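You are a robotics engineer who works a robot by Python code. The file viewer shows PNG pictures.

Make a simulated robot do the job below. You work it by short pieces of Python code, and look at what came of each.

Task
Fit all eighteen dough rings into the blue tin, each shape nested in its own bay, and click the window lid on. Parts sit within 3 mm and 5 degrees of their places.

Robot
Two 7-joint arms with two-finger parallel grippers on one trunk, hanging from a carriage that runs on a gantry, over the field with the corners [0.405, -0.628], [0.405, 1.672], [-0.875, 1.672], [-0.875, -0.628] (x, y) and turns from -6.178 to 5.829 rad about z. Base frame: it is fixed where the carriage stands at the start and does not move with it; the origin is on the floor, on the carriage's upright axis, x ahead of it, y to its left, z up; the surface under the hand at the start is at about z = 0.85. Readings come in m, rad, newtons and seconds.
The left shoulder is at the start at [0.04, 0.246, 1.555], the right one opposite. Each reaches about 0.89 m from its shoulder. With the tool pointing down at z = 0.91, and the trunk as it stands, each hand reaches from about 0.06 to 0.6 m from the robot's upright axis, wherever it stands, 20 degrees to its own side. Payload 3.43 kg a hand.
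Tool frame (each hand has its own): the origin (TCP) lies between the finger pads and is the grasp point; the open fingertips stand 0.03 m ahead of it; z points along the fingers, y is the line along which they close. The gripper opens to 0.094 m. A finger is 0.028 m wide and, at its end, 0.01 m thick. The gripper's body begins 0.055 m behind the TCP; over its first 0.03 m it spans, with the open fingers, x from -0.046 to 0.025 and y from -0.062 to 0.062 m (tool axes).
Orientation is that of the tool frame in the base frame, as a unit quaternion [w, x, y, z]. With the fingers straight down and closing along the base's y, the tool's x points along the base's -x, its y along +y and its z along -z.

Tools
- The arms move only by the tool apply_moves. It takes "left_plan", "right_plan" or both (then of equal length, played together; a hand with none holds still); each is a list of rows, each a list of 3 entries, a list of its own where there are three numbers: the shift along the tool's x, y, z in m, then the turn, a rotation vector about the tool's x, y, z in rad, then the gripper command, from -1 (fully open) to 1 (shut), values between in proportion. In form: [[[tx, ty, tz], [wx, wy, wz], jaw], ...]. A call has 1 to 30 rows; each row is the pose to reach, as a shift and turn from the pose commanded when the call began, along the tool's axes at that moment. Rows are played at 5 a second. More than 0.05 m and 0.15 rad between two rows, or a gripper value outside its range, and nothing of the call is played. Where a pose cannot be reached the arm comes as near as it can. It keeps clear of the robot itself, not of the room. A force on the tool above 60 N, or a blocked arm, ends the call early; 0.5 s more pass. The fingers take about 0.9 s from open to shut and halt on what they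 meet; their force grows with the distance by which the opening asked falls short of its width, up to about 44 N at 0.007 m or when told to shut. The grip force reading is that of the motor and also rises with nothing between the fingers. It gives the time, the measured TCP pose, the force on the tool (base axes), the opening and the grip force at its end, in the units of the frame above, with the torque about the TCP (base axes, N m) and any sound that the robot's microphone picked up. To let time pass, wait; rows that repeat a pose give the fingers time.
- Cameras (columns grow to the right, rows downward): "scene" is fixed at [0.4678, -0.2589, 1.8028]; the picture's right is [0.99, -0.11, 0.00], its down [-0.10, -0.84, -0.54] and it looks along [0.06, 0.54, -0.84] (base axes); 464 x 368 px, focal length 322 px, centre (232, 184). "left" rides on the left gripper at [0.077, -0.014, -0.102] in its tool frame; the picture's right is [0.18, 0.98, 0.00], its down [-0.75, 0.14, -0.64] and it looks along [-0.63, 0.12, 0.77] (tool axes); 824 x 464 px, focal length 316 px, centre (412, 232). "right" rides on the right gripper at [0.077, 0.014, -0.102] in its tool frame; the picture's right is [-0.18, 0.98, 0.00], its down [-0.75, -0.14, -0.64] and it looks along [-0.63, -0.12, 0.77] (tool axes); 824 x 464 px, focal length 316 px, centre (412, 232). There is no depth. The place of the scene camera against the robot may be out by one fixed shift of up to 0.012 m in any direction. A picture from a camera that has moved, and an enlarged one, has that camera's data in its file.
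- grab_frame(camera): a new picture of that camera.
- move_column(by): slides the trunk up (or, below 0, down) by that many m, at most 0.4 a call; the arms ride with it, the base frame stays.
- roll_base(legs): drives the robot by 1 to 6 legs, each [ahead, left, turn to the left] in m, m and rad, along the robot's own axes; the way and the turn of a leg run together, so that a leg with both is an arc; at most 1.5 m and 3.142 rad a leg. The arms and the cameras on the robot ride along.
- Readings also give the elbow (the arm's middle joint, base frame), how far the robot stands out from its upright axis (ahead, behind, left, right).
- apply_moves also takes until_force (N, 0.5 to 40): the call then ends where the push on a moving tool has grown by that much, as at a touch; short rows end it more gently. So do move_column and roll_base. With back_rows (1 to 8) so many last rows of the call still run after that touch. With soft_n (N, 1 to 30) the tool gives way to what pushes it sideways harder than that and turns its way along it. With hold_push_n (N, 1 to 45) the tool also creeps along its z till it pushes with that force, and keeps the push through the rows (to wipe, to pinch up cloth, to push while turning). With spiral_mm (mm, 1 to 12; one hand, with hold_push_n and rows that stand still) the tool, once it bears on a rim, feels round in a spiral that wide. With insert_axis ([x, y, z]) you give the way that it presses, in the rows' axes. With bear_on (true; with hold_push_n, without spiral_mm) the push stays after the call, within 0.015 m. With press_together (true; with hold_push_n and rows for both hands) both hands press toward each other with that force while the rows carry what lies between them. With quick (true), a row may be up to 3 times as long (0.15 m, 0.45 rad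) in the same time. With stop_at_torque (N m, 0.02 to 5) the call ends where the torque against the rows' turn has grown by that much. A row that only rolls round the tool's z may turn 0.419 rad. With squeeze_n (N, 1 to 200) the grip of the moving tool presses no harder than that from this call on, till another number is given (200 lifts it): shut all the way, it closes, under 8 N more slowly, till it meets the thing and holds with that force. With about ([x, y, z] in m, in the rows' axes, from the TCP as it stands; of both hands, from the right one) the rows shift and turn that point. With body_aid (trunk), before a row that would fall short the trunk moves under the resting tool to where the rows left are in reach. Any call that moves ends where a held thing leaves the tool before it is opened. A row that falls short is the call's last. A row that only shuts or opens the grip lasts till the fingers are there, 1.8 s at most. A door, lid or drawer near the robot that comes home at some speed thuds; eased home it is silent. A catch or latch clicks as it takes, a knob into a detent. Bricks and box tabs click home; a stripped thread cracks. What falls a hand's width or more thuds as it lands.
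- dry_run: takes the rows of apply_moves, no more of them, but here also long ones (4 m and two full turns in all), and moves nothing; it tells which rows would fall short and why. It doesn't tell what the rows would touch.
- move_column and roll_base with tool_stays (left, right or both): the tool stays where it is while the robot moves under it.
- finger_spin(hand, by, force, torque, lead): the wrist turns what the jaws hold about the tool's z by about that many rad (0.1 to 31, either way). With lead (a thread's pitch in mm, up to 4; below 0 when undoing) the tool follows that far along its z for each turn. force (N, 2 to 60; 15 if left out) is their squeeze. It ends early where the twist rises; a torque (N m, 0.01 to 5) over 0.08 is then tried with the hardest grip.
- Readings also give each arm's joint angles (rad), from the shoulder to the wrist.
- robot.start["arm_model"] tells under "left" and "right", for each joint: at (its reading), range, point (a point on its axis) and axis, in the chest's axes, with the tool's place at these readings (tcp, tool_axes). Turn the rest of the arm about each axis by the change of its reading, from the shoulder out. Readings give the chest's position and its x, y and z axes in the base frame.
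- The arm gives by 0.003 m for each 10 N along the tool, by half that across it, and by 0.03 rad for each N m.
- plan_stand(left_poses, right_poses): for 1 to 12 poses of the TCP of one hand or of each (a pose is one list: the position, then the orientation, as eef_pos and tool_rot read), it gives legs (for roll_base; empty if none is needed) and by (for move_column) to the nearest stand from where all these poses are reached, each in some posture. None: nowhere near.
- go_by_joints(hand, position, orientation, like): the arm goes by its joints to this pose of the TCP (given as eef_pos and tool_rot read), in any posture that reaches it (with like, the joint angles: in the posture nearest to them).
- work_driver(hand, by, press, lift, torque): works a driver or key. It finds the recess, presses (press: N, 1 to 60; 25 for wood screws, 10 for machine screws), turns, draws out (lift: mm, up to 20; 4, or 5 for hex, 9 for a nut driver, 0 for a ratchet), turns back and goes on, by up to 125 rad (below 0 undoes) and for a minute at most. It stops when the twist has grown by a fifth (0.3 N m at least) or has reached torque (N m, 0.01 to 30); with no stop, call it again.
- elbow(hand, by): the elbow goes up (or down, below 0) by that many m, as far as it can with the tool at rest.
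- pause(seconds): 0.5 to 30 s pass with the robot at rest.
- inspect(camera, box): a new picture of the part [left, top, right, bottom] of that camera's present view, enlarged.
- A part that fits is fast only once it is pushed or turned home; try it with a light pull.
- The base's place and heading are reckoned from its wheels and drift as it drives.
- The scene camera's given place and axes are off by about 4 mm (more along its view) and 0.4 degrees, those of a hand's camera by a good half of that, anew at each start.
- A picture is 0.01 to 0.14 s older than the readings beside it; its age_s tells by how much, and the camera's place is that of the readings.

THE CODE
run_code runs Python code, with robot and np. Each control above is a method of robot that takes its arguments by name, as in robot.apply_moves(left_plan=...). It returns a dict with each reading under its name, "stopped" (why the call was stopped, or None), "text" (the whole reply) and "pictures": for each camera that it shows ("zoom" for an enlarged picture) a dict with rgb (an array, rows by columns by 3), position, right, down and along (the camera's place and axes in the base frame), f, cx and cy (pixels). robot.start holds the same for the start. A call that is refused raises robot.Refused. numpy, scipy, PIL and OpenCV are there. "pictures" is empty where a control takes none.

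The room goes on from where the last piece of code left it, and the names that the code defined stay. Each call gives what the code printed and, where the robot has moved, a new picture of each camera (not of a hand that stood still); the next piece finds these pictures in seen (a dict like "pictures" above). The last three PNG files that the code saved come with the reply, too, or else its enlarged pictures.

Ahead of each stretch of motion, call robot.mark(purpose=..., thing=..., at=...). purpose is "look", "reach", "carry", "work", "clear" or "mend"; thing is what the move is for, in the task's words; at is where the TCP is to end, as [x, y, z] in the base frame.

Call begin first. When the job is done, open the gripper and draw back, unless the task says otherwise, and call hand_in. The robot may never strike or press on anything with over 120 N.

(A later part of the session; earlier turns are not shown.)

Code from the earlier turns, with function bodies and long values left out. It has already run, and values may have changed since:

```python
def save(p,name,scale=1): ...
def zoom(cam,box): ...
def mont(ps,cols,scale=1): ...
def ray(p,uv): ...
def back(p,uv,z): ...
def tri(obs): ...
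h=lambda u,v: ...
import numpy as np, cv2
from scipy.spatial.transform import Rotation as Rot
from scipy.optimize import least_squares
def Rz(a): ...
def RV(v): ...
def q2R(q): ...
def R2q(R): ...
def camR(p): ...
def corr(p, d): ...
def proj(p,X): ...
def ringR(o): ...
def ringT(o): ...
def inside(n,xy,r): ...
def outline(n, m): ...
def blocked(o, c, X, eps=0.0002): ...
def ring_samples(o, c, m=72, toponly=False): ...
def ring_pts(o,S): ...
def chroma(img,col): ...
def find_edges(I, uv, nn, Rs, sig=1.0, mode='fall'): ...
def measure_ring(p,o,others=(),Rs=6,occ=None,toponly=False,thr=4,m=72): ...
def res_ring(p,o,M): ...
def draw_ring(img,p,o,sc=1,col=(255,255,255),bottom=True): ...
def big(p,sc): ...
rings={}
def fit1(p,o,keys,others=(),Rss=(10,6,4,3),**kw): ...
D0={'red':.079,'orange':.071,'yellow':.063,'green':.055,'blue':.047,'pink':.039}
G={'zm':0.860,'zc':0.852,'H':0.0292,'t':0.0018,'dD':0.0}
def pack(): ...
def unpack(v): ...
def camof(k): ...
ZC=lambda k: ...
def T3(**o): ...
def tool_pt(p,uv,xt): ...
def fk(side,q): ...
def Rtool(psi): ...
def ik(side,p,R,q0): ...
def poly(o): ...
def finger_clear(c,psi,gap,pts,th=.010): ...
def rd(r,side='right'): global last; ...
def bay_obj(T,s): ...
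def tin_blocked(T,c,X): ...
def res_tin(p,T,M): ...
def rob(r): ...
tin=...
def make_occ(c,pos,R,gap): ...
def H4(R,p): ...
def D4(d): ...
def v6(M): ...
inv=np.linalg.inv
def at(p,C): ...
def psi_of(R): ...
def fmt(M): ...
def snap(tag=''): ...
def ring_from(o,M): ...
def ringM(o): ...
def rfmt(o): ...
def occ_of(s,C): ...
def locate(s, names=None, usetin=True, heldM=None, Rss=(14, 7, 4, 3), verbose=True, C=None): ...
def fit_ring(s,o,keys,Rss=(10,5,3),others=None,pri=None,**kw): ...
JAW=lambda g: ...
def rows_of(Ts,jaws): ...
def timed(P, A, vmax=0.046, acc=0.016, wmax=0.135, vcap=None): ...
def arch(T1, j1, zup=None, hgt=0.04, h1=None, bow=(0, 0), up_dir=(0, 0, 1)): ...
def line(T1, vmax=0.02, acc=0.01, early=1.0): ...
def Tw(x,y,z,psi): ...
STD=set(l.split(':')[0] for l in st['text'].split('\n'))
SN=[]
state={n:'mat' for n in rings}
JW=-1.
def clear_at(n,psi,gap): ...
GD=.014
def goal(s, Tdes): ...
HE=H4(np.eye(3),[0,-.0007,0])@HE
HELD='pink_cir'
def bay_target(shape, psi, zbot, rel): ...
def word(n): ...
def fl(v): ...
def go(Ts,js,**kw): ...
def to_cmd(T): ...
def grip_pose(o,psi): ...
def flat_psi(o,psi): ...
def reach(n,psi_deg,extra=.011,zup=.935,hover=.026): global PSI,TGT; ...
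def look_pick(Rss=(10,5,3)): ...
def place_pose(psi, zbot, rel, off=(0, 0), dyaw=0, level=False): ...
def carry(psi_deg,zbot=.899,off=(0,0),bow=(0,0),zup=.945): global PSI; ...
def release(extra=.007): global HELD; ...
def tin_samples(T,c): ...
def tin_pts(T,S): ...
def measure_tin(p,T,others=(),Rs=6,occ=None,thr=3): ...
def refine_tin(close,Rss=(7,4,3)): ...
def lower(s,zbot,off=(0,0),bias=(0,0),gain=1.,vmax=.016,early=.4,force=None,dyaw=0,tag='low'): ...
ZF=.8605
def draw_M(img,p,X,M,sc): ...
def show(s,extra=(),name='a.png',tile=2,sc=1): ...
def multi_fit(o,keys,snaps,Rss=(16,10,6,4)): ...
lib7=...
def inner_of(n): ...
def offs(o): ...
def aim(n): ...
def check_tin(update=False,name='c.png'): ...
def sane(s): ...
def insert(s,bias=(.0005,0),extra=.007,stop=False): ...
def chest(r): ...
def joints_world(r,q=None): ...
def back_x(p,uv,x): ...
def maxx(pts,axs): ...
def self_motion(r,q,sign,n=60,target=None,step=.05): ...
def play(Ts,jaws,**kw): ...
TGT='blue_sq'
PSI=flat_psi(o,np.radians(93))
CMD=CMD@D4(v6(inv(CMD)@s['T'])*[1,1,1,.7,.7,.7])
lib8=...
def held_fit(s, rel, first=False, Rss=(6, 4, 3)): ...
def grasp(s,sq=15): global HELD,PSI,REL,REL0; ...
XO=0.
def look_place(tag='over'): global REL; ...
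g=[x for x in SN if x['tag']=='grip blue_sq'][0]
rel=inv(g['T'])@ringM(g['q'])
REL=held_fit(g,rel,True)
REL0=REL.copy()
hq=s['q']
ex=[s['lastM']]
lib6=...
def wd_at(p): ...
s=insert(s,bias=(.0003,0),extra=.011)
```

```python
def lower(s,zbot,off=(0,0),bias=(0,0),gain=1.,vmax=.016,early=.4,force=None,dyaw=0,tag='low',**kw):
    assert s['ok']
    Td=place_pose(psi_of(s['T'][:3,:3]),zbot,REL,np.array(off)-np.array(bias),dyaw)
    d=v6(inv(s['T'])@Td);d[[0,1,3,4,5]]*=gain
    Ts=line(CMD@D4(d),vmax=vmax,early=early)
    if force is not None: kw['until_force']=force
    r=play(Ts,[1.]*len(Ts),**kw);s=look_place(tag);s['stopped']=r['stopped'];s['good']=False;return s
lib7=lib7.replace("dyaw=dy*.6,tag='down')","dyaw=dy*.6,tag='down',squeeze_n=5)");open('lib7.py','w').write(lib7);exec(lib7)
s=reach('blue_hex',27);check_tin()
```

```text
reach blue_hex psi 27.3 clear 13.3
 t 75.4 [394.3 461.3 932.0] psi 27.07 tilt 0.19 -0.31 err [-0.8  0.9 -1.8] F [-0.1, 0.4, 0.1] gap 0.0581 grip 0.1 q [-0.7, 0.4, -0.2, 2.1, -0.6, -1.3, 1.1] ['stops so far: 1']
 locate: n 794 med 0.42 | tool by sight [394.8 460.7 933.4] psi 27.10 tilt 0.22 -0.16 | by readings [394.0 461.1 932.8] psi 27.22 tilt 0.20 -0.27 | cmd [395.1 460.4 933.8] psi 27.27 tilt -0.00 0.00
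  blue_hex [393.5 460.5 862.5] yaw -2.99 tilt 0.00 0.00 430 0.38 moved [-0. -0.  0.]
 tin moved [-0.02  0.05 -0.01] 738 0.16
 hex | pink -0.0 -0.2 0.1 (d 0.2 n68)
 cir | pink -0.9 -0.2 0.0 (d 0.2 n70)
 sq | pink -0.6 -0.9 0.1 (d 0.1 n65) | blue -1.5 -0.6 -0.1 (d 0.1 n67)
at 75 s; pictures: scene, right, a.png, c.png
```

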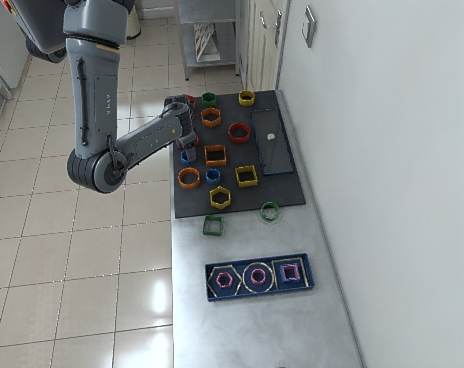

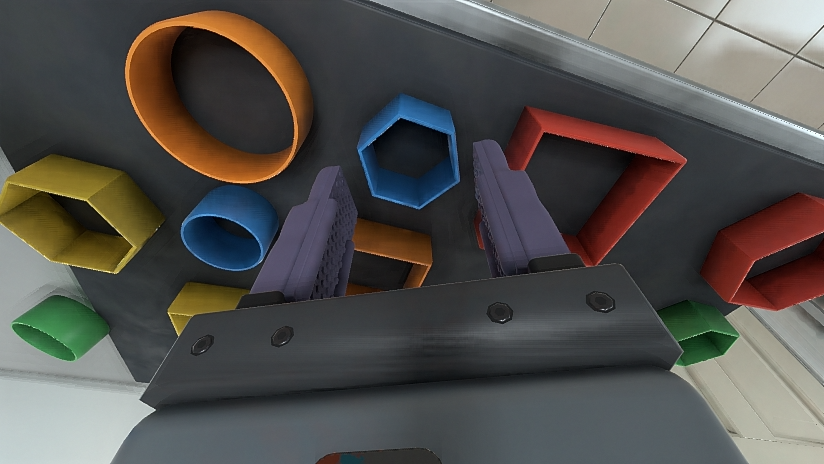

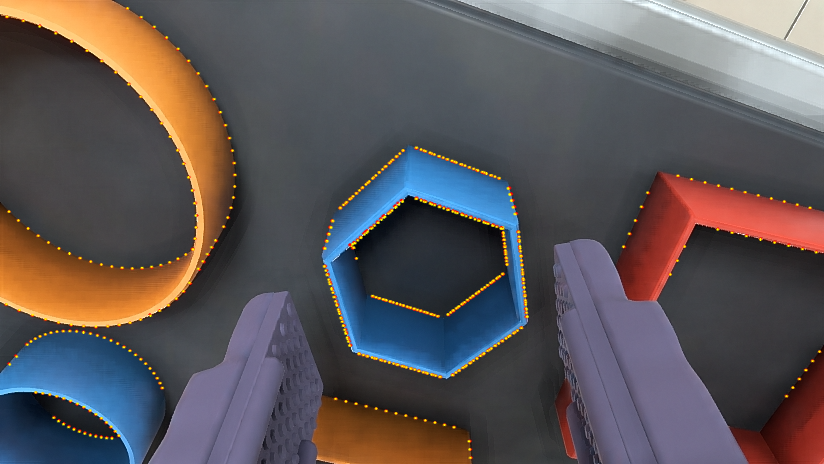

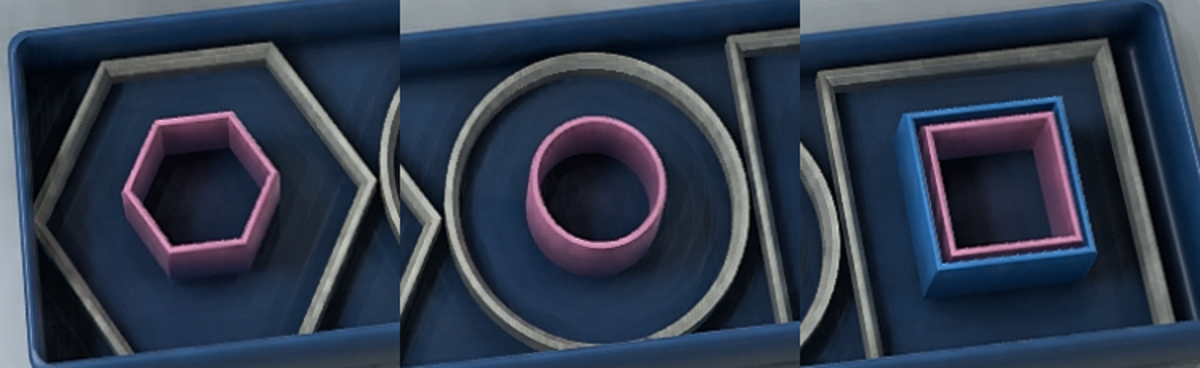

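```python
IM={}
def show(s,extra=(),name='a.png',tile=2,sc=1):
    p=at(s['tiles'][tile],s['C']);im=big(p,sc)
    for q,n,M in s['Ms']:
        if q is s['tiles'][tile]: draw_M(im,p,tin_pts(tin,M['S']) if n=='tin' else ring_pts(rings[n],M['S']),M,sc)
    for o,Ms in extra:
        for q,M in Ms:
            if q['rgb'] is p['rgb']: draw_M(im,p,ring_pts(o,M['S']),M,sc)
    IM[s['tag']]=im;save(im,'a.png')
def cycle(psi,nxt=None,npsi=0,bias=(.0005,0),bow=(0,0),extra=.011,**kw):
    s=grasp(SN[-1]);s=carry(psi,zbot=.8955,off=aim(HELD)[0],bow=bow);s=insert(s,bias=bias,extra=extra);tag=s['tag']
    if nxt: reach(nxt,npsi,**kw);check_tin()
    save(IM[tag][60:,130:-130],'a.png')
cycle(0,'blue_cir',0)
```

```text
t 76.9 [393.1 461.6 905.5] psi 27.07 tilt 0.19 -0.31 err [-0.6  1.6 -2. ] F [-0.2, -0.2, -0.6] gap 0.0581 grip 0.0 q [-0.6, 0.5, -0.3, 2.0, -0.5, -1.2, 1.1] ['stops so far: 1']
 locate: n 545 med 0.53 | tool by sight [393.6 460.6 906.4] psi 27.11 tilt 0.13 -0.17 | by readings [392.2 460.6 905.9] psi 27.28 tilt 0.19 -0.30 | cmd [393.7 460.0 907.5] psi 27.18 tilt -0.22 0.16
  blue_hex [393.5 460.5 862.5] yaw -2.95 tilt 0.00 0.00 354 0.51 moved [-0.1  0.   0. ]
 t 78.2 [393.9 459.7 907.5] psi 27.07 tilt 0.05 -0.22 err [ 0.2 -0.3 -0. ] F [-0.7, 0.5, 0.1] gap 0.0475 grip 12.5 q [-0.6, 0.5, -0.3, 2.0, -0.5, -1.2, 1.1] ['right_mean force: [0.09, 0.3, -0.09]', 'stops so far: 1']
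  held [393.8 461.0 861.8] yaw -2.84 tilt 0.28 -0.44 160 0.14 in tool [-0.12  0.28 44.54] lean [ 0.31 -0.02]
 t 81.7 [476.3 2.4 940.9] psi -0.46 tilt 0.00 0.00 err [-3.5 -2.  -1.3] F [0.0, -0.2, 0.3] gap 0.0475 grip 12.0 q [-0.9, 0.5, 0.9, 1.3, -1.1, -0.5, 0.9] ['stops so far: 1']
  held [477.0 3.6 895.4] yaw -30.35 tilt 0.08 -0.45 147 0.21 in tool [-0.26  0.29 44.79] lean [ 0.39 -0.03]
  tin n 195 med 0.08 sight-readings [ 0.   0.4 -0.6] sight-cmd [-3.1 -1.1 -2.1] OFF BAY [ 0.87 -1.34] yaw 0.08
 t 82.5 [476.8 5.6 935.5] psi -1.03 tilt 0.12 0.46 err [-2.3 -0.1 -2.4] F [0.1, -1.0, -0.4] gap 0.0475 grip 12.3 q [-0.9, 0.5, 0.9, 1.3, -1.1, -0.5, 0.9] ['stops so far: 1']
  held [477.0 6.1 891.3] yaw -30.80 tilt 0.12 -0.07 150 0.16 in tool [-0.28  0.3  44.78] lean [ 0.44 -0.03]
  tin n 174 med 0.07 sight-readings [ 0.6 -0.2  0.1] sight-cmd [-2.   0.  -1.8] OFF BAY [0.92 1.17] yaw -0.37
 t 84.0 [476.2 3.9 908.8] psi -0.11 tilt 0.23 0.46 err [-1.8 -0.6 -2.3] F [0.4, 0.6, 0.0] gap 0.0475 grip 11.8 q [-0.8, 0.5, 0.8, 1.2, -1.1, -0.5, 0.9] ['stops so far: 1']
  held [475.2 4.6 864.6] yaw -29.97 tilt 0.23 -0.01 121 0.11 in tool [-0.21  0.26 44.65] lean [ 0.44 -0.01]
  tin n 145 med 0.07 sight-readings [-0.7  0.2  0.2] sight-cmd [-2.6 -0.3 -1.9] OFF BAY [-0.9  -0.39] yaw 0.46
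STOPPED stopped in row 4 (right hand): the force on the tool changed by as much as was asked; the commanded pose now lies on the row's line, as far along as the tool got
 t 85.5 [476.3 3.6 905.5] psi -0.46 tilt -0.11 0.46 err [-2.3 -1.2 -0.3] F [0.9, -0.6, -0.2] gap 0.0479 grip 5.5 q [-0.8, 0.5, 0.8, 1.2, -1.1, -0.5, 0.9] ['stops so far: 1']
  held [476.2 4.1 860.4] yaw -30.29 tilt -0.16 -0.37 122 0.13 in tool [-0.37  0.27 44.64] lean [ 0.82 -0.01]
  tin n 144 med 0.08 sight-readings [ 0.3  0.6 -0.3] sight-cmd [-2.4 -0.9 -0.8] OFF BAY [ 0.1  -0.91] yaw 0.14
 t 86.2 [476.2 3.6 905.5] psi -0.46 tilt -0.11 0.46 err [-2.4 -1.2 -0.3] F [-0.5, 0.4, 0.1] gap 0.0585 grip 0.0 q [-0.8, 0.5, 0.8, 1.2, -1.1, -0.5, 0.9] ['right_mean force: [-0.03, 0.06, 0.04]', 'stops so far: 1']
  placed blue_hex [475.7 4.4 860.6] yaw -30.32 tilt 0.00 0.00 190 0.47 off [-0.4  -0.61  0.68] yaw 0.11
reach blue_cir psi 0.0 clear 11.3
 t 89.0 [475.7 365.8 933.8] psi -0.34 tilt -0.00 -0.11 err [-1.4 -0.5  0. ] F [-0.2, -0.2, 0.1] gap 0.0585 grip 0.1 q [-0.6, 0.3, 0.3, 2.0, -1.2, -1.1, 1.7] ['stops so far: 1']
 locate: n 750 med 0.45 | tool by sight [476.1 365.9 934.5] psi -0.32 tilt -0.09 0.03 | by readings [475.2 366.1 934.2] psi -0.27 tilt -0.11 -0.12 | cmd [477.1 366.3 933.8] psi -0.00 tilt 0.00 -0.00
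  blue_cir [476.3 366.3 862.5] yaw -0.28 tilt 0.00 0.00 440 0.41 moved [-0. -0.  0.]
 tin moved [-0.02  0.05 -0.01] 738 0.16
 hex | pink -0.3 0.0 0.3 (d 0.5 n68) | blue -0.3 -0.8 0.1 (d 0.2 n68)
 cir | pink -0.9 -0.2 0.0 (d 0.2 n70)
 sq | pink -0.6 -0.9 0.1 (d 0.1 n65) | blue -1.5 -0.6 -0.1 (d 0.1 n67)
at 89 s; pictures: scene, right, c.png, a.png
```

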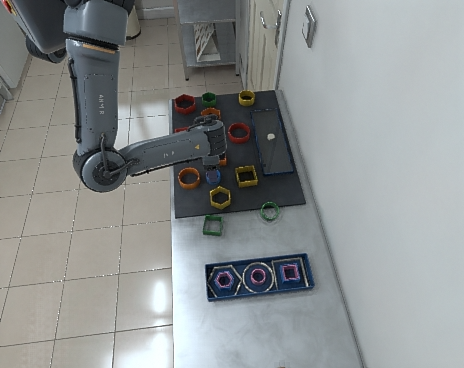

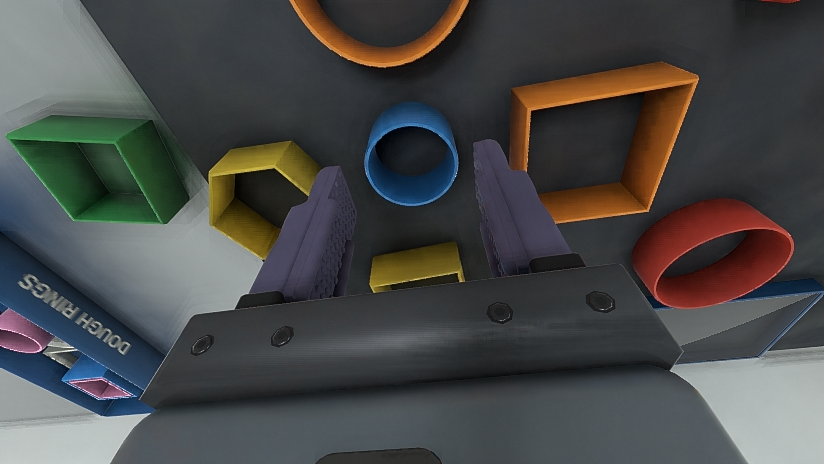

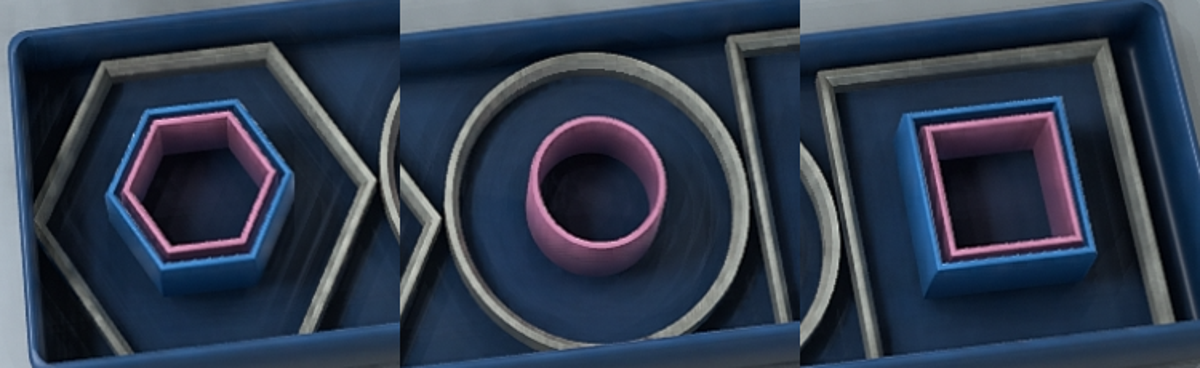

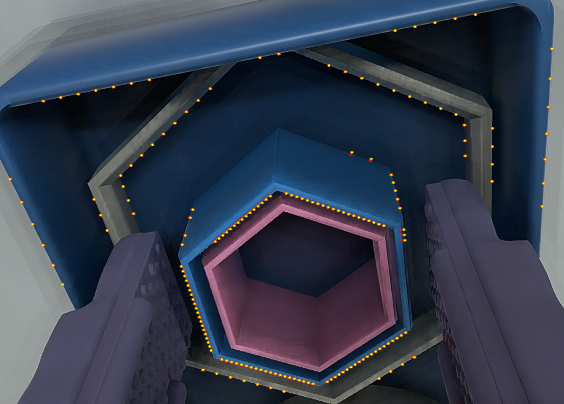

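```python
lib9=r'''
def arch(T1,j1,zup=None,hgt=.04,h1=None,bow=(0,0),up_dir=(0,0,1),down=0.):
    T0=CMD;p0=T0[:3,3];p1=T1[:3,3];up=np.array(up_dir,float);b=p1-T1[:3,2]*down
    a=p0.copy() if zup is None else p0+up*max(zup-p0[2],0)/up[2]
    if h1 is None: h1=hgt
    u=np.linspace(0,1,400)[:,None];c1=a+[0,0,hgt];c2=b-T1[:3,2]*h1
    B=(1-u)**3*a+3*u*(1-u)**2*c1+3*u*u*(1-u)*c2+u**3*b
    w=(3*u*u-2*u**3)[:,0];B[:,:2]+=np.array(bow)*(4*w*(1-w))[:,None]
    P=np.vstack([p0+(a-p0)*np.linspace(0,1,40,endpoint=False)[:,None],B,b+(p1-b)*np.linspace(0,1,21)[1:,None]]);w=np.r_[np.zeros(40),w,np.ones(20)]
    rv=Rot.from_matrix(T1[:3,:3]@T0[:3,:3].T).as_rotvec()
    vcap=np.full(len(P),1.);vcap[:41]=.024 if zup is not None else 1
    if down>0: vcap[-21:]=.009
    idx=timed(P,w*np.linalg.norm(rv),vcap=vcap);ar=np.arange(len(P))
    Ts=[H4(RV(rv*np.interp(i,ar,w))@T0[:3,:3],[np.interp(i,ar,P[:,k]) for k in range(3)]) for i in idx]
    js=[JW if np.interp(i,ar,w)<.03 else j1 for i in idx]
    return Ts,js
def carry(psi_deg,zbot=.899,off=(0,0),bow=(0,0),zup=.945,up_dir=(0,0,1)):
    global PSI
    PSI=np.radians(psi_deg);T1=to_cmd(place_pose(PSI,zbot,REL,off,aim(HELD)[1]))
    Ts,js=arch(T1,1.,zup=zup,hgt=.04,h1=.035,bow=bow,down=.016,up_dir=up_dir)
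    robot.mark(purpose='carry',thing=word(HELD),at=fl(to_cmd(place_pose(PSI,ZF,REL))[:3,3]))
    go(Ts,js);return look_place()
def lower(s,zbot,off=(0,0),bias=(0,0),gain=.8,vmax=.016,early=.4,force=None,dyaw=0,tag='low',**kw):
    assert s['ok'];q=s['q'];b=bay_obj(tin,q['shape'])
    # turn only where the ring is clearly askew, about its bottom centre
    rv=-np.array([q['tx'],q['ty'],offs(q)[1]-dyaw]);rv=np.where(abs(rv)>np.radians(.6),rv*.7,0);c=ringT(q)
    sh=np.r_[(np.array([b['x'],b['y']])+off-np.array(bias)-c[:2])*gain,zbot-c[2]]
    Td=H4(np.eye(3),c+sh)@H4(RV(rv),[0,0,0])@H4(np.eye(3),-c)@s['T']
    Ts=line(goal(s,Td),vmax=vmax,early=early)
    if force is not None: kw['until_force']=force
    r=play(Ts,[1.]*len(Ts),**kw);s=look_place(tag);s['stopped']=r['stopped'];s['good']=tag!='down';return s
def insert(s,bias=(.0002,.0001),extra=.007,stop=False,first=True):
    off,dy=aim(HELD);sane(s);top=ZF+rings[HELD]['H'];ni=offs(inner_of(HELD))[0]
    if first and np.hypot(*(s['off']+bias-off))>.0011:
        s=lower(s,top+.002,off,bias,vmax=.004,early=.6,dyaw=dy,tag='entry');sane(s);bias=(0,0)
        assert np.hypot(*(s['off']-off))<.0015
    s=lower(s,ZF+.004,off,bias,gain=.7,vmax=.005,early=.1,force=3,dyaw=dy);sane(s)
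    assert not s['stopped'] and np.hypot(*(s['off']-off))<.0017
    s=lower(s,ZF-.0012,off*.4,gain=.7,vmax=.0015,early=.5,force=3,dyaw=dy*.6,tag='down',squeeze_n=5);sane(s)
    assert np.hypot(*s['off'])<.0015 and s['q']['z']<ZF+.0008
    return s if stop else release(extra)
def cycle(psi,nxt=None,npsi=0,bow=(0,0),extra=.011,**kw):
    s=grasp(SN[-1]);s=carry(psi,zbot=.8955,off=aim(HELD)[0],bow=bow);s=insert(s,extra=extra);tag=s['tag']
    if nxt: reach(nxt,npsi,**kw);check_tin(update=True)
    save(IM[tag][60:,130:-130],'a.png')
'''
open('lib9.py','w').write(lib9);exec(lib9)
STD.add('stops so far')
check_tin(update=True)
cycle(0,'green_hex',28)
```

```text
tin moved [-0.02  0.05 -0.01] 738 0.17
 hex | pink -0.3 0.0 0.4 (d 0.5 n68) | blue -0.3 -0.9 0.1 (d 0.2 n68)
 cir | pink -0.9 -0.2 0.0 (d 0.2 n70)
 sq | pink -0.6 -0.9 0.1 (d 0.1 n65) | blue -1.5 -0.6 -0.1 (d 0.1 n67)
 t 90.5 [478.6 365.4 906.6] psi 0.11 tilt 0.00 -0.11 err [ 1.4 -1.3  0.3] F [0.2, 0.9, 0.0] gap 0.0585 grip 0.0 q [-0.6, 0.4, 0.2, 1.9, -1.0, -1.1, 1.6] []
 locate: n 582 med 0.47 | tool by sight [477.5 365.6 907.1] psi 0.06 tilt 0.02 0.10 | by readings [477.1 365.9 907.2] psi 0.15 tilt 0.02 -0.08 | cmd [477.2 366.7 906.3] psi 0.32 tilt 0.09 -0.03
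  blue_cir [476.2 366.3 862.5] yaw -0.28 tilt 0.00 0.00 391 0.41 moved [-0. -0.  0.]
 t 92.1 [476.3 366.3 905.7] psi 0.11 tilt 0.57 -0.23 err [-0.9 -0.4 -0.6] F [-0.1, -0.5, 0.6] gap 0.0476 grip 12.8 q [-0.7, 0.4, 0.2, 1.9, -0.9, -1.0, 1.5] ['right_mean force: [0.26, -0.05, -0.08]']
  held [477.1 365.7 862.8] yaw -0.28 tilt -0.50 -0.04 180 0.29 in tool [ 0.31  0.13 44.4 ] lean [0.14 0.52]
 t 95.4 [577.5 3.5 943.6] psi -0.34 tilt 0.69 -0.12 err [-0.6 -0.7  1.7] F [0.3, -0.5, -0.3] gap 0.0476 grip 13.2 q [-0.8, 0.8, 0.7, 1.1, -1.1, -0.3, 1.1] []
  held [575.5 4.0 898.8] yaw -0.67 tilt 0.12 -0.35 170 0.27 in tool [ 0.25  0.12 44.62] lean [0.17 0.53]
  tin n 232 med 0.08 sight-readings [-1.3  0.  -0.4] sight-cmd [-2.5 -0.9  1.5] OFF BAY [ 0.53 -0.23] yaw 0.00
 t 96.1 [574.8 4.9 934.6] psi -0.34 tilt 0.69 -0.12 err [-2.3  0.7  0.5] F [-0.3, -0.6, 0.2] gap 0.0476 grip 12.4 q [-0.8, 0.8, 0.6, 1.1, -1.1, -0.3, 1.1] []
  held [574.3 4.1 889.8] yaw -0.68 tilt 0.11 -0.40 158 0.31 in tool [ 0.23  0.13 44.62] lean [0.18 0.54]
  tin n 201 med 0.05 sight-readings [-0.1 -0.3 -0.4] sight-cmd [-2.8 -0.7  0.3] OFF BAY [-0.63 -0.11] yaw 0.00
 t 97.8 [574.3 2.6 910.0] psi -0.34 tilt 0.69 -0.12 err [-2.8 -1.5  1.1] F [-0.7, 1.8, -0.7] gap 0.0476 grip 13.4 q [-0.7, 0.8, 0.6, 1.0, -1.0, -0.3, 1.0] []
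  held [574.7 4.2 864.9] yaw -0.66 tilt 0.11 -0.49 131 0.26 in tool [ 0.2   0.13 44.58] lean [0.26 0.53]
  tin n 202 med 0.07 sight-readings [ 0.5  0.5 -0.5] sight-cmd [-2.4 -0.6  0.6] OFF BAY [-0.27 -0.01] yaw 0.00
STOPPED stopped in row 4 (right hand): the force on the tool changed by as much as was asked; the commanded pose now lies on the row's line, as far along as the tool got
 t 99.3 [574.3 2.5 905.5] psi -0.34 tilt 0.69 -0.12 err [-2.8 -1.6 -0. ] F [-0.1, 0.3, -0.2] gap 0.0476 grip 5.8 q [-0.7, 0.8, 0.5, 1.0, -1.0, -0.3, 1.0] []
  held [574.7 4.0 860.4] yaw -0.68 tilt 0.08 -0.63 126 0.24 in tool [ 0.08  0.15 44.62] lean [0.47 0.53]
  tin n 200 med 0.07 sight-readings [ 0.   0.2 -0.2] sight-cmd [-2.5 -0.7 -0.5] OFF BAY [-0.28 -0.23] yaw 0.00
 t 100.0 [574.3 2.4 905.5] psi -0.34 tilt 0.69 -0.12 err [-2.8 -1.7 -0. ] F [-0.8, 0.0, 0.2] gap 0.0587 grip 0.1 q [-0.7, 0.8, 0.5, 1.0, -1.0, -0.3, 1.0] ['right_mean force: [-0.08, 0.16, 0.2]']
  placed blue_cir [574.3 4.0 860.4] yaw -0.68 tilt 0.00 0.00 230 0.56 off [-0.6  -0.2   0.52] yaw 0.00
reach green_hex psi 28.2 clear 16.0
 t 104.5 [495.7 748.5 934.4] psi 27.91 tilt 0.03 -0.58 err [ 1.6 -1.1  1.7] F [1.4, -0.2, 0.2] gap 0.0668 grip 0.0 q [0.7, 0.2, -1.3, 1.2, -1.3, -0.8, 2.4] []
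 locate: n 529 med 0.45 | tool by sight [495.4 748.7 933.9] psi 27.98 tilt -0.14 -0.46 | by readings [495.1 748.4 933.7] psi 28.07 tilt -0.01 -0.61 | cmd [494.1 749.6 932.7] psi 28.18 tilt 0.00 -0.00
  green_hex [492.7 749.2 862.5] yaw -1.98 tilt 0.00 0.00 389 0.39 moved [ 0. -0.  0.]
 tin moved [-0.03  0.05 -0.01] 738 0.17
 hex | pink -0.3 0.0 0.4 (d 0.0 n68) | blue -0.4 -0.8 0.1 (d 0.0 n68)
 cir | pink -0.9 -0.2 0.0 (d 0.1 n70) | blue -0.8 -0.3 0.0 (d 0.2 n71)
 sq | pink -0.6 -0.9 0.1 (d 0.0 n65) | blue -1.5 -0.6 -0.1 (d 0.0 n67)
at 104 s; pictures: scene, right, c.png, a.png
```

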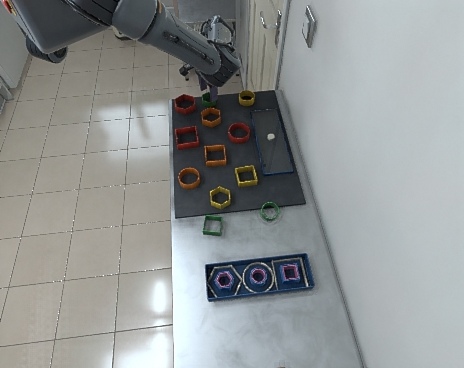

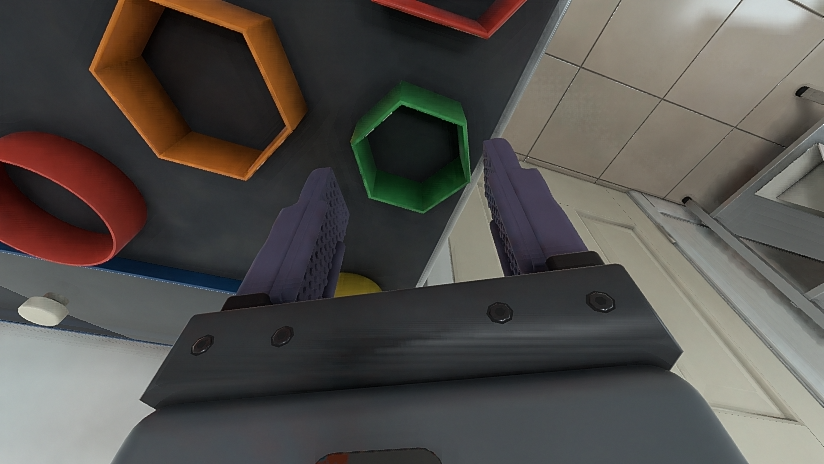

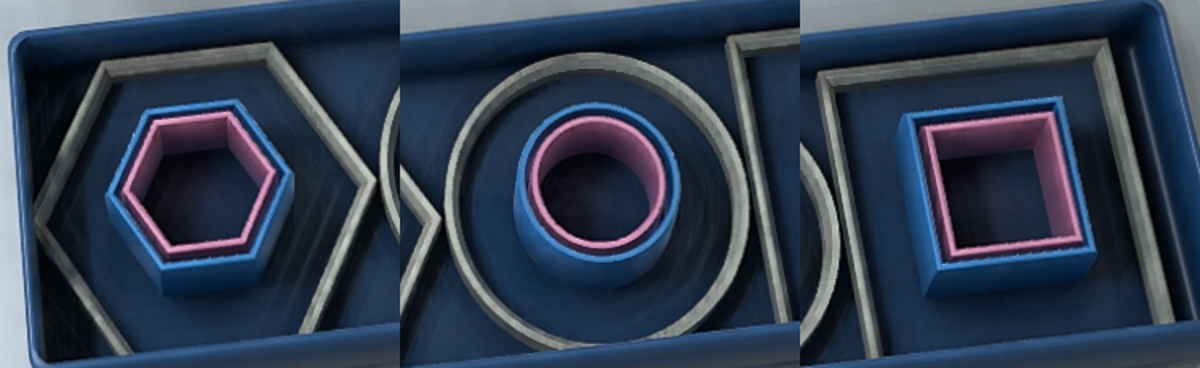

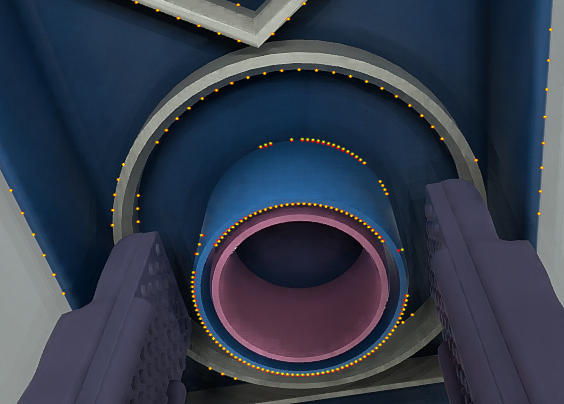

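```python
lib8=lib8.replace("rel[1,3]=.00045\n","rel[1,3]=.0004;rel[:3,:3]=RV([-rel[1,2]-.001,0,0])@rel[:3,:3]\n");open('lib8.py','w').write(lib8);exec(lib8)
M_=RV([-.01,0,0])@np.array([0,.01,-1.]);print(M_)
sn=[x for x in SN if x['tag'] in('hover blue_cir','over pink_hex','over blue_hex','over blue_sq','hover blue_hex')]
rings['green_sq'].update(multi_fit(rings['green_sq'],['x','y','z','yaw'],sn,Rss=(10,6,4)))
sn=[x for x in SN if x['tag'] in('over cir','over pink_hex','hover pink_hex','hover pink_sq','over blue_cir','over blue_hex','hover blue_cir')]
rings['green_cir'].update(multi_fit(rings['green_cir'],['x','y','z','tx','ty'],sn,Rss=(6,4)))
assert abs(M_[1])<1e-3
cycle(0,'green_sq',-14)
```

```text
[ 0. -0. -1.]
[457.9 186.7 852.6] yaw -13.65 tilt 0.00 0.00 [(33, 0.59), (34, 0.26), (63, 0.23), (17, 0.22)]
[646.6 214.5 858.7] yaw 3.51 tilt 12.66 0.15 [(50, 0.36), (39, 2.37), (19, 4.24), (101, 0.42), (99, 0.48), (52, 0.49)]
 t 105.9 [491.8 749.6 906.6] psi 28.02 tilt 0.00 0.00 err [ 0.6 -0.5  0.7] F [-1.2, -0.4, 0.2] gap 0.0668 grip 0.0 q [0.7, 0.2, -1.3, 1.1, -1.2, -0.8, 2.3] []
 locate: n 450 med 0.57 | tool by sight [492.6 749.4 907.4] psi 27.95 tilt -0.11 0.09 | by readings [491.4 749.7 906.4] psi 28.07 tilt -0.02 0.08 | cmd [491.2 750.1 905.9] psi 28.22 tilt 0.14 0.46
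  green_hex [492.7 749.1 862.5] yaw -2.12 tilt 0.00 0.00 277 0.48 moved [ 0.  -0.1  0. ]
 t 107.5 [491.6 749.4 906.4] psi 28.02 tilt 0.50 -0.11 err [ 0.4 -0.7  0.5] F [0.8, -0.2, 0.1] gap 0.0556 grip 13.1 q [0.7, 0.2, -1.3, 1.2, -1.2, -0.8, 2.3] ['right_mean force: [-0.28, 0.14, -0.19]']
  held [493.0 749.7 862.5] yaw -2.03 tilt -0.14 -0.36 123 0.14 in tool [-0.54  0.2  44.9 ] lean [0.39 0.24]
 t 112.3 [475.5 3.8 939.3] psi -0.69 tilt 0.23 0.23 err [-3.  -1.2 -1.6] F [0.5, -1.0, 0.1] gap 0.0555 grip 13.2 q [0.0, 1.6, -1.8, 1.5, 0.2, 0.1, 2.2] []
  held [476.0 5.3 894.2] yaw -30.54 tilt 0.13 -0.26 152 0.19 in tool [-0.54  0.19 45.12] lean [0.4  0.24]
  tin n 177 med 0.09 sight-readings [-0.   0.5 -0.3] sight-cmd [-2.9 -0.2 -1.5] OFF BAY [-0.12  0.27] yaw -0.11
 t 114.0 [475.2 4.2 910.0] psi -0.69 tilt 0.23 0.23 err [-3.  -0.2 -1.2] F [0.5, 0.8, 0.1] gap 0.0555 grip 13.1 q [-0.0, 1.5, -1.8, 1.4, 0.2, 0.1, 2.2] []
  held [475.7 4.4 865.3] yaw -30.56 tilt 0.03 -0.28 133 0.14 in tool [-0.43  0.15 44.94] lean [0.41 0.25]
  tin n 128 med 0.09 sight-readings [0.1 0.1 0.1] sight-cmd [-2.8 -0.4 -1. ] OFF BAY [-0.4  -0.62] yaw -0.13
STOPPED stopped in row 4 (right hand): the force on the tool changed by as much as was asked; the commanded pose now lies on the row's line, as far along as the tool got
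 t 115.6 [476.9 5.3 904.5] psi -0.69 tilt 0.23 0.11 err [-1.5  0.6 -0.7] F [-0.6, -0.4, 0.7] gap 0.0556 grip 5.8 q [-0.0, 1.5, -1.8, 1.4, 0.2, 0.1, 2.2] []
  held [476.4 5.1 860.3] yaw -30.55 tilt 0.04 -0.59 123 0.13 in tool [-0.57  0.19 44.9 ] lean [0.75 0.24]
  tin n 123 med 0.11 sight-readings [-0.2 -0.1  0.1] sight-cmd [-2.4  0.   0. ] OFF BAY [0.27 0.17] yaw -0.12
 t 116.3 [477.0 5.3 904.5] psi -0.69 tilt 0.23 0.11 err [-1.4  0.6 -0.7] F [-0.3, 0.1, 0.4] gap 0.0667 grip 0.1 q [-0.0, 1.5, -1.8, 1.4, 0.2, 0.1, 2.2] ['right_mean force: [-0.05, -0.27, -0.06]']
  placed green_hex [476.4 5.1 859.6] yaw -30.63 tilt 0.00 0.00 254 0.36 off [ 0.31  0.09 -0.33] yaw -0.20
reach green_sq psi -13.7 clear 19.7
 t 118.4 [459.9 188.4 923.4] psi -14.01 tilt 0.07 -0.36 err [-0.7  1.3 -0.6] F [-0.5, 0.5, -0.8] gap 0.0667 grip 0.0 q [0.1, 1.5, -1.6, 1.9, -0.1, -0.4, 2.4] []
 locate: n 402 med 0.49 | tool by sight [459.1 187.8 925.0] psi -14.01 tilt 0.09 -0.18 | by readings [459.1 188.6 923.8] psi -14.00 tilt 0.17 -0.31 | cmd [460.6 187.1 924.0] psi -13.65 tilt -0.00 0.00
  green_sq [457.9 186.7 852.6] yaw -13.66 tilt 0.00 0.00 330 0.56 moved [-0.  -0.1  0. ]
 tin moved [-0.03  0.04 -0.01] 736 0.18
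 hex | pink -0.3 0.0 0.4 (d 0.0 n68) | blue -0.4 -0.8 0.1 (d 0.1 n68) | green -0.0 0.2 -0.3 (d 0.3 n68)
 cir | pink -0.9 -0.2 0.0 (d 0.0 n70) | blue -0.8 -0.3 0.0 (d 0.0 n71)
 sq | pink -0.6 -0.9 0.1 (d 0.0 n65) | blue -1.5 -0.6 -0.1 (d 0.0 n67)
at 118 s; pictures: scene, right, c.png, a.png
```

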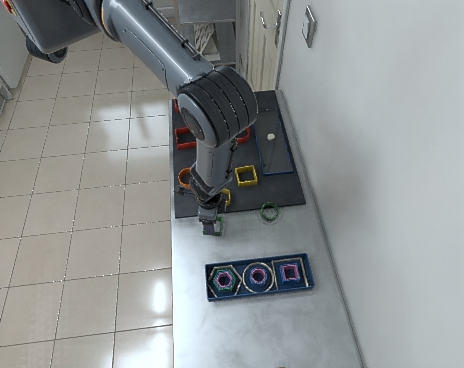

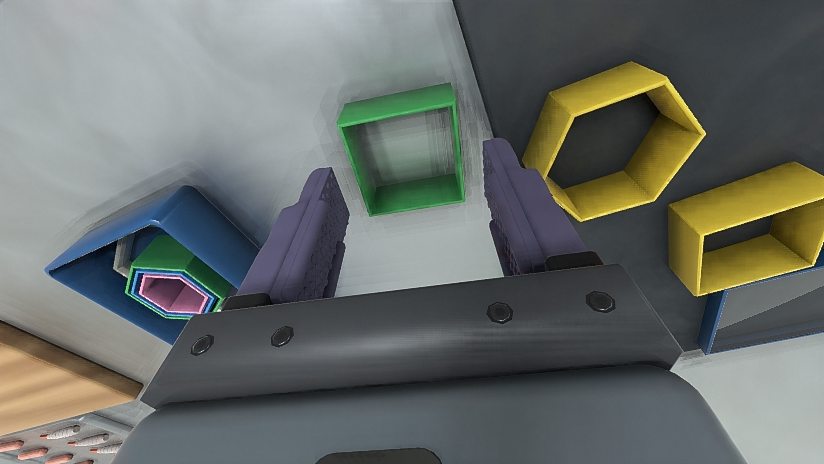

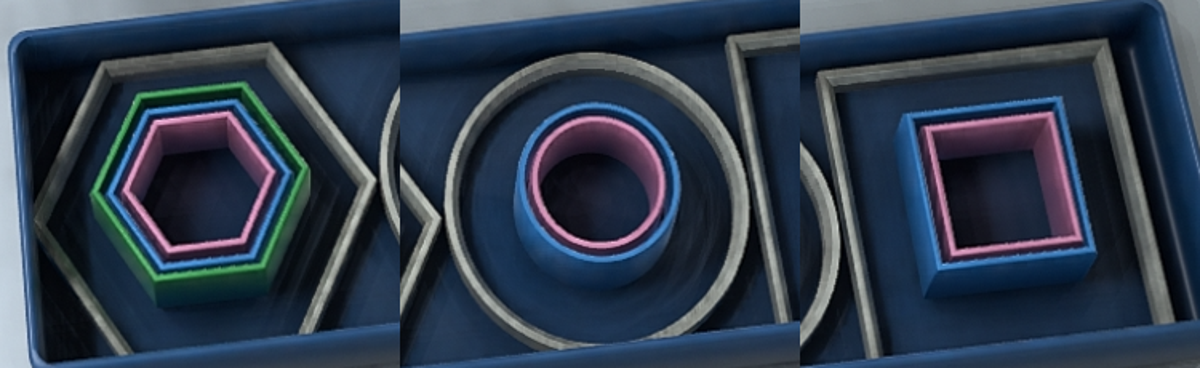

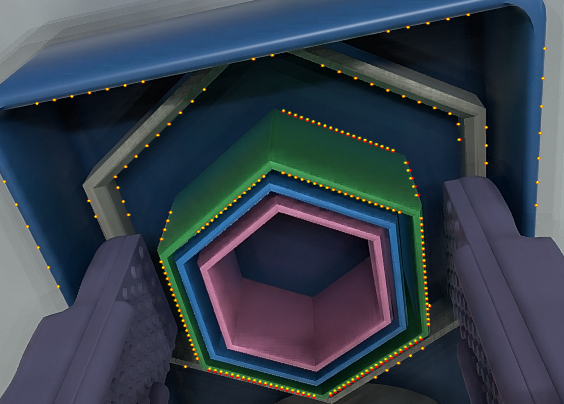

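```python
sn=[x for x in SN if x['tag'].startswith('hover') and 'Ms' in x and 'q' in x][-8:]
def f(v,raw=False):
    out=[]
    for i,x in enumerate(sn):
        C=x['C']@D4(v[3+6*i:][:6])
        for p,n,M in x['Ms']:
            o=dict(x['world'][0][n]);o.update(D=D0[o['col']]+v[0],t=v[1],H=v[2]);out.append(res_ring(at(p,C),o,M))
    r=np.concatenate(out)
    return r if raw else np.r_[rob(r/.6)*.4,v[3:]/np.tile([.001]*3+[.002]*3,len(sn))]
v0=np.r_[G['dD'],G['t'],G['H'],np.zeros(6*len(sn))];r=least_squares(f,v0,x_scale='jac',max_nfev=12)
print(v0[:3]*1e3,r.x[:3]*1e3,np.median(abs(f(v0,True))),np.median(abs(f(r.x,True))));print(r.x[3:].reshape(-1,6)[:,:3]*1e3)
G2=r.x[:3].copy()
save(IM['hover green_sq'][60:,130:-130],'a.png')
```

```text
[ 0.4797  2.3626 28.5124] [ 0.1392  1.9907 28.9492] 0.4718240073251331 0.27151401031538835
[[-0.0475  0.1315 -0.0894]
 [ 0.0713 -0.0191 -0.1346]
 [ 0.1548  0.1486 -0.0987]
 [ 0.0746 -0.1174 -0.2175]
 [ 0.0257 -0.1716 -0.2005]
 [ 0.2054 -0.1355 -0.0758]
 [ 0.0698 -0.1201 -0.2144]
 [ 0.0176 -0.0186 -0.1317]]
at 118 s; pictures: a.png
```

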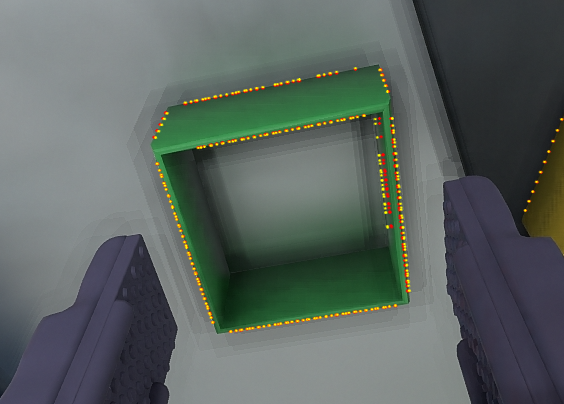

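```python
for o in rings.values(): o.update(D=D0[o['col']]+G2[0],t=G2[1],H=G2[2])
ZF=.8601
def grip_pose(o,psi):
    Rt=RV([o['tx'],o['ty'],0]);R=Rt@Rtool(psi)
    return H4(R,ringT(o)+Rt@[0,0,o['H']+.03-GD]-R@[XO,0,0])
def reach(n,psi_deg,extra=.011,zup=.935,hover=.026,bow=(0,0)):
    global PSI,TGT
    o=rings[n];PSI=flat_psi(o,np.radians(psi_deg));TGT=n;Tg=grip_pose(o,PSI)
    print('reach',n,'psi %.1f'%np.degrees(PSI),'clear',clear_at(n,PSI,o['D']+extra))
    T1=to_cmd(Tg)@D4(np.array([0,0,-hover,0,0,0]))
    Ts,js=arch(T1,JAW(o['D']+extra),zup=zup,hgt=.03,h1=.04,bow=bow,down=.006)
    robot.mark(purpose='reach',thing=word(n),at=fl(to_cmd(Tg)[:3,3]))
    go(Ts,js);return look_pick()
def look_pick(Rss=(10,5,3)):
    n=TGT;o=rings[n];s=snap('hover '+n)
    locate(s,names=[m for m in rings if state[m]=='mat' and m!='green_cir'],usetin=o['y']<.25,verbose=False)
    q,k,med=fit_ring(s,o,['x','y']+(['yaw'] if o['shape']!='cir' else [])+(['z','tx','ty'] if n=='green_cir' else []),Rss=Rss)
    print(' ',n,rfmt(q),k,med,'moved',np.round((ringT(q)-ringT(o))*1000,1),'sight-readings',np.round((s['T']-s['Tm'])[:3,3]*1e3,1),'in tool',np.round((inv(s['T'])@ringM(q))[:3,3]*1e3,1))
    s['q']=q;s['ok']=k>100 and med<.7 and np.linalg.norm((s['T']-s['Tm'])[:3,3])<.0035
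    show(s,[s['lastM']]);return s
rings['green_cir'].update(x=.6468,y=.2141,z=.8582,tx=np.radians(11.8),ty=0)
SN.pop();s=look_pick()
cycle(0,'green_cir',0)
save(IM['hover green_cir'],'b.png')
```

```text
green_sq [457.9 186.7 852.6] yaw -13.72 tilt 0.00 0.00 350 0.37 moved [-0.  -0.1  0. ] sight-readings [-0.1 -0.7  1.2] in tool [ 1.1 -1.7 72.5]
 t 120.0 [457.2 186.1 897.1] psi -13.55 tilt 0.19 -0.37 err [-2.1  0.3  0.6] F [-0.7, -0.3, 0.6] gap 0.0667 grip 0.1 q [0.1, 1.4, -1.6, 1.8, -0.1, -0.3, 2.4] []
  green_sq [457.8 186.6 852.6] yaw -13.60 tilt 0.00 0.00 228 0.39 moved [-0. -0.  0.] sight-readings [-0.3 -0.3  0.4] in tool [-0.4  1.7 45.2]
 t 121.5 [457.5 186.1 897.0] psi -13.55 tilt 0.14 0.21 err [-1.8  0.3  0.5] F [-0.8, 0.1, -0.2] gap 0.0555 grip 12.1 q [0.1, 1.4, -1.6, 1.8, -0.1, -0.3, 2.4] ['right_mean force: [0.01, 0.04, 0.22]']
  held [458.0 185.2 852.5] yaw -13.22 tilt 0.02 -0.89 108 0.08 in tool [-0.93  0.39 45.24] lean [ 0.62 -0.06]
 t 124.6 [666.6 2.1 942.9] psi -0.69 tilt 0.00 0.11 err [-2.5 -1.   1.9] F [0.6, 0.3, 0.1] gap 0.0555 grip 12.6 q [0.2, 1.4, -1.4, 1.0, -0.4, 0.4, 2.0] []
   elbow z 1.43 reach in x [0.593 0.714 0.725]
  held [666.3 2.4 897.5] yaw -0.48 tilt 0.01 -0.36 145 0.1 in tool [-0.88  0.42 45.23] lean [ 0.55 -0.05]
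  tin n 247 med 0.11 sight-readings [-0.5  0.5 -0.2] sight-cmd [-3.5 -1.2  1.8] OFF BAY [-1.41 -1.18] yaw -0.05
 t 126.5 [667.3 2.3 906.9] psi -0.80 tilt 0.00 0.11 err [-1.9 -1.4 -0.7] F [0.0, -0.1, 0.3] gap 0.0555 grip 12.5 q [0.2, 1.3, -1.4, 0.8, -0.4, 0.4, 1.9] []
   elbow z 1.39 reach in x [0.593 0.713 0.725]
  held [666.8 3.1 863.5] yaw -0.51 tilt -0.01 -0.44 114 0.06 in tool [-0.82  0.39 45.14] lean [ 0.53 -0.05]
  tin n 221 med 0.09 sight-readings [-0.3  0.2  0.8] sight-cmd [-3.1 -0.9  1.1] OFF BAY [-0.91 -0.44] yaw -0.08
STOPPED stopped in row 4 (right hand): the force on the tool changed by as much as was asked; the commanded pose now lies on the row's line, as far along as the tool got
 t 127.9 [667.7 3.3 903.7] psi -0.80 tilt 0.00 0.11 err [-1.9 -0.6  0. ] F [-0.2, 0.0, -0.1] gap 0.0555 grip 5.8 q [0.2, 1.3, -1.4, 0.8, -0.4, 0.4, 1.9] []
   elbow z 1.39 reach in x [0.593 0.714 0.725]
  held [668.0 3.4 860.2] yaw -0.50 tilt 0.01 -0.54 104 0.05 in tool [-0.84  0.39 45.12] lean [ 0.59 -0.06]
  tin n 222 med 0.11 sight-readings [0.1 0.2 1.2] sight-cmd [-2.4 -0.8  1.7] OFF BAY [ 0.27 -0.15] yaw -0.07
 t 128.7 [667.7 3.3 903.7] psi -0.80 tilt 0.00 0.11 err [-1.9 -0.6  0. ] F [0.4, -0.5, 0.4] gap 0.0665 grip 0.1 q [0.2, 1.3, -1.4, 0.8, -0.4, 0.4, 1.9] ['right_mean force: [0.3, -0.03, -0.08]']
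   elbow z 1.39 reach in x [0.593 0.714 0.725]
  placed green_sq [667.9 3.2 859.9] yaw -0.53 tilt 0.00 0.00 274 0.35 off [ 0.12 -0.29 -0.03] yaw -0.10
reach green_cir psi 0.0 clear 68.3
 t 131.0 [647.8 198.7 926.9] psi -0.48 tilt 12.06 -0.28 err [-1.9 -1.5  0.3] F [0.9, 0.6, -0.4] gap 0.0665 grip 0.0 q [0.2, 1.4, -1.3, 1.4, -0.4, 0.2, 2.1] []
  green_cir [647.2 214.6 858.5] yaw 3.51 tilt 12.81 -0.22 338 0.18 moved [0.4 0.5 0.3] sight-readings [1.2 0.4 0.8] in tool [ 1.6  0.7 71.3]
 tin moved [-0.03  0.05 -0.01] 735 0.17
 hex | pink -0.3 0.3 0.4 (d 0.2 n68) | blue -0.4 -0.6 0.1 (d 0.2 n68) | green -0.0 0.4 -0.3 (d 0.2 n68)
 cir | pink -0.8 -0.0 0.0 (d 0.2 n70) | blue -0.7 -0.1 0.0 (d 0.2 n71)
 sq | pink -0.4 -0.8 0.1 (d 0.2 n47) | blue -1.1 -0.4 -0.1 (d 0.5 n67) | green -0.2 -0.1 -0.2 (d 0.3 n68)
at 131 s; pictures: scene, right, c.png, a.png, b.png
```

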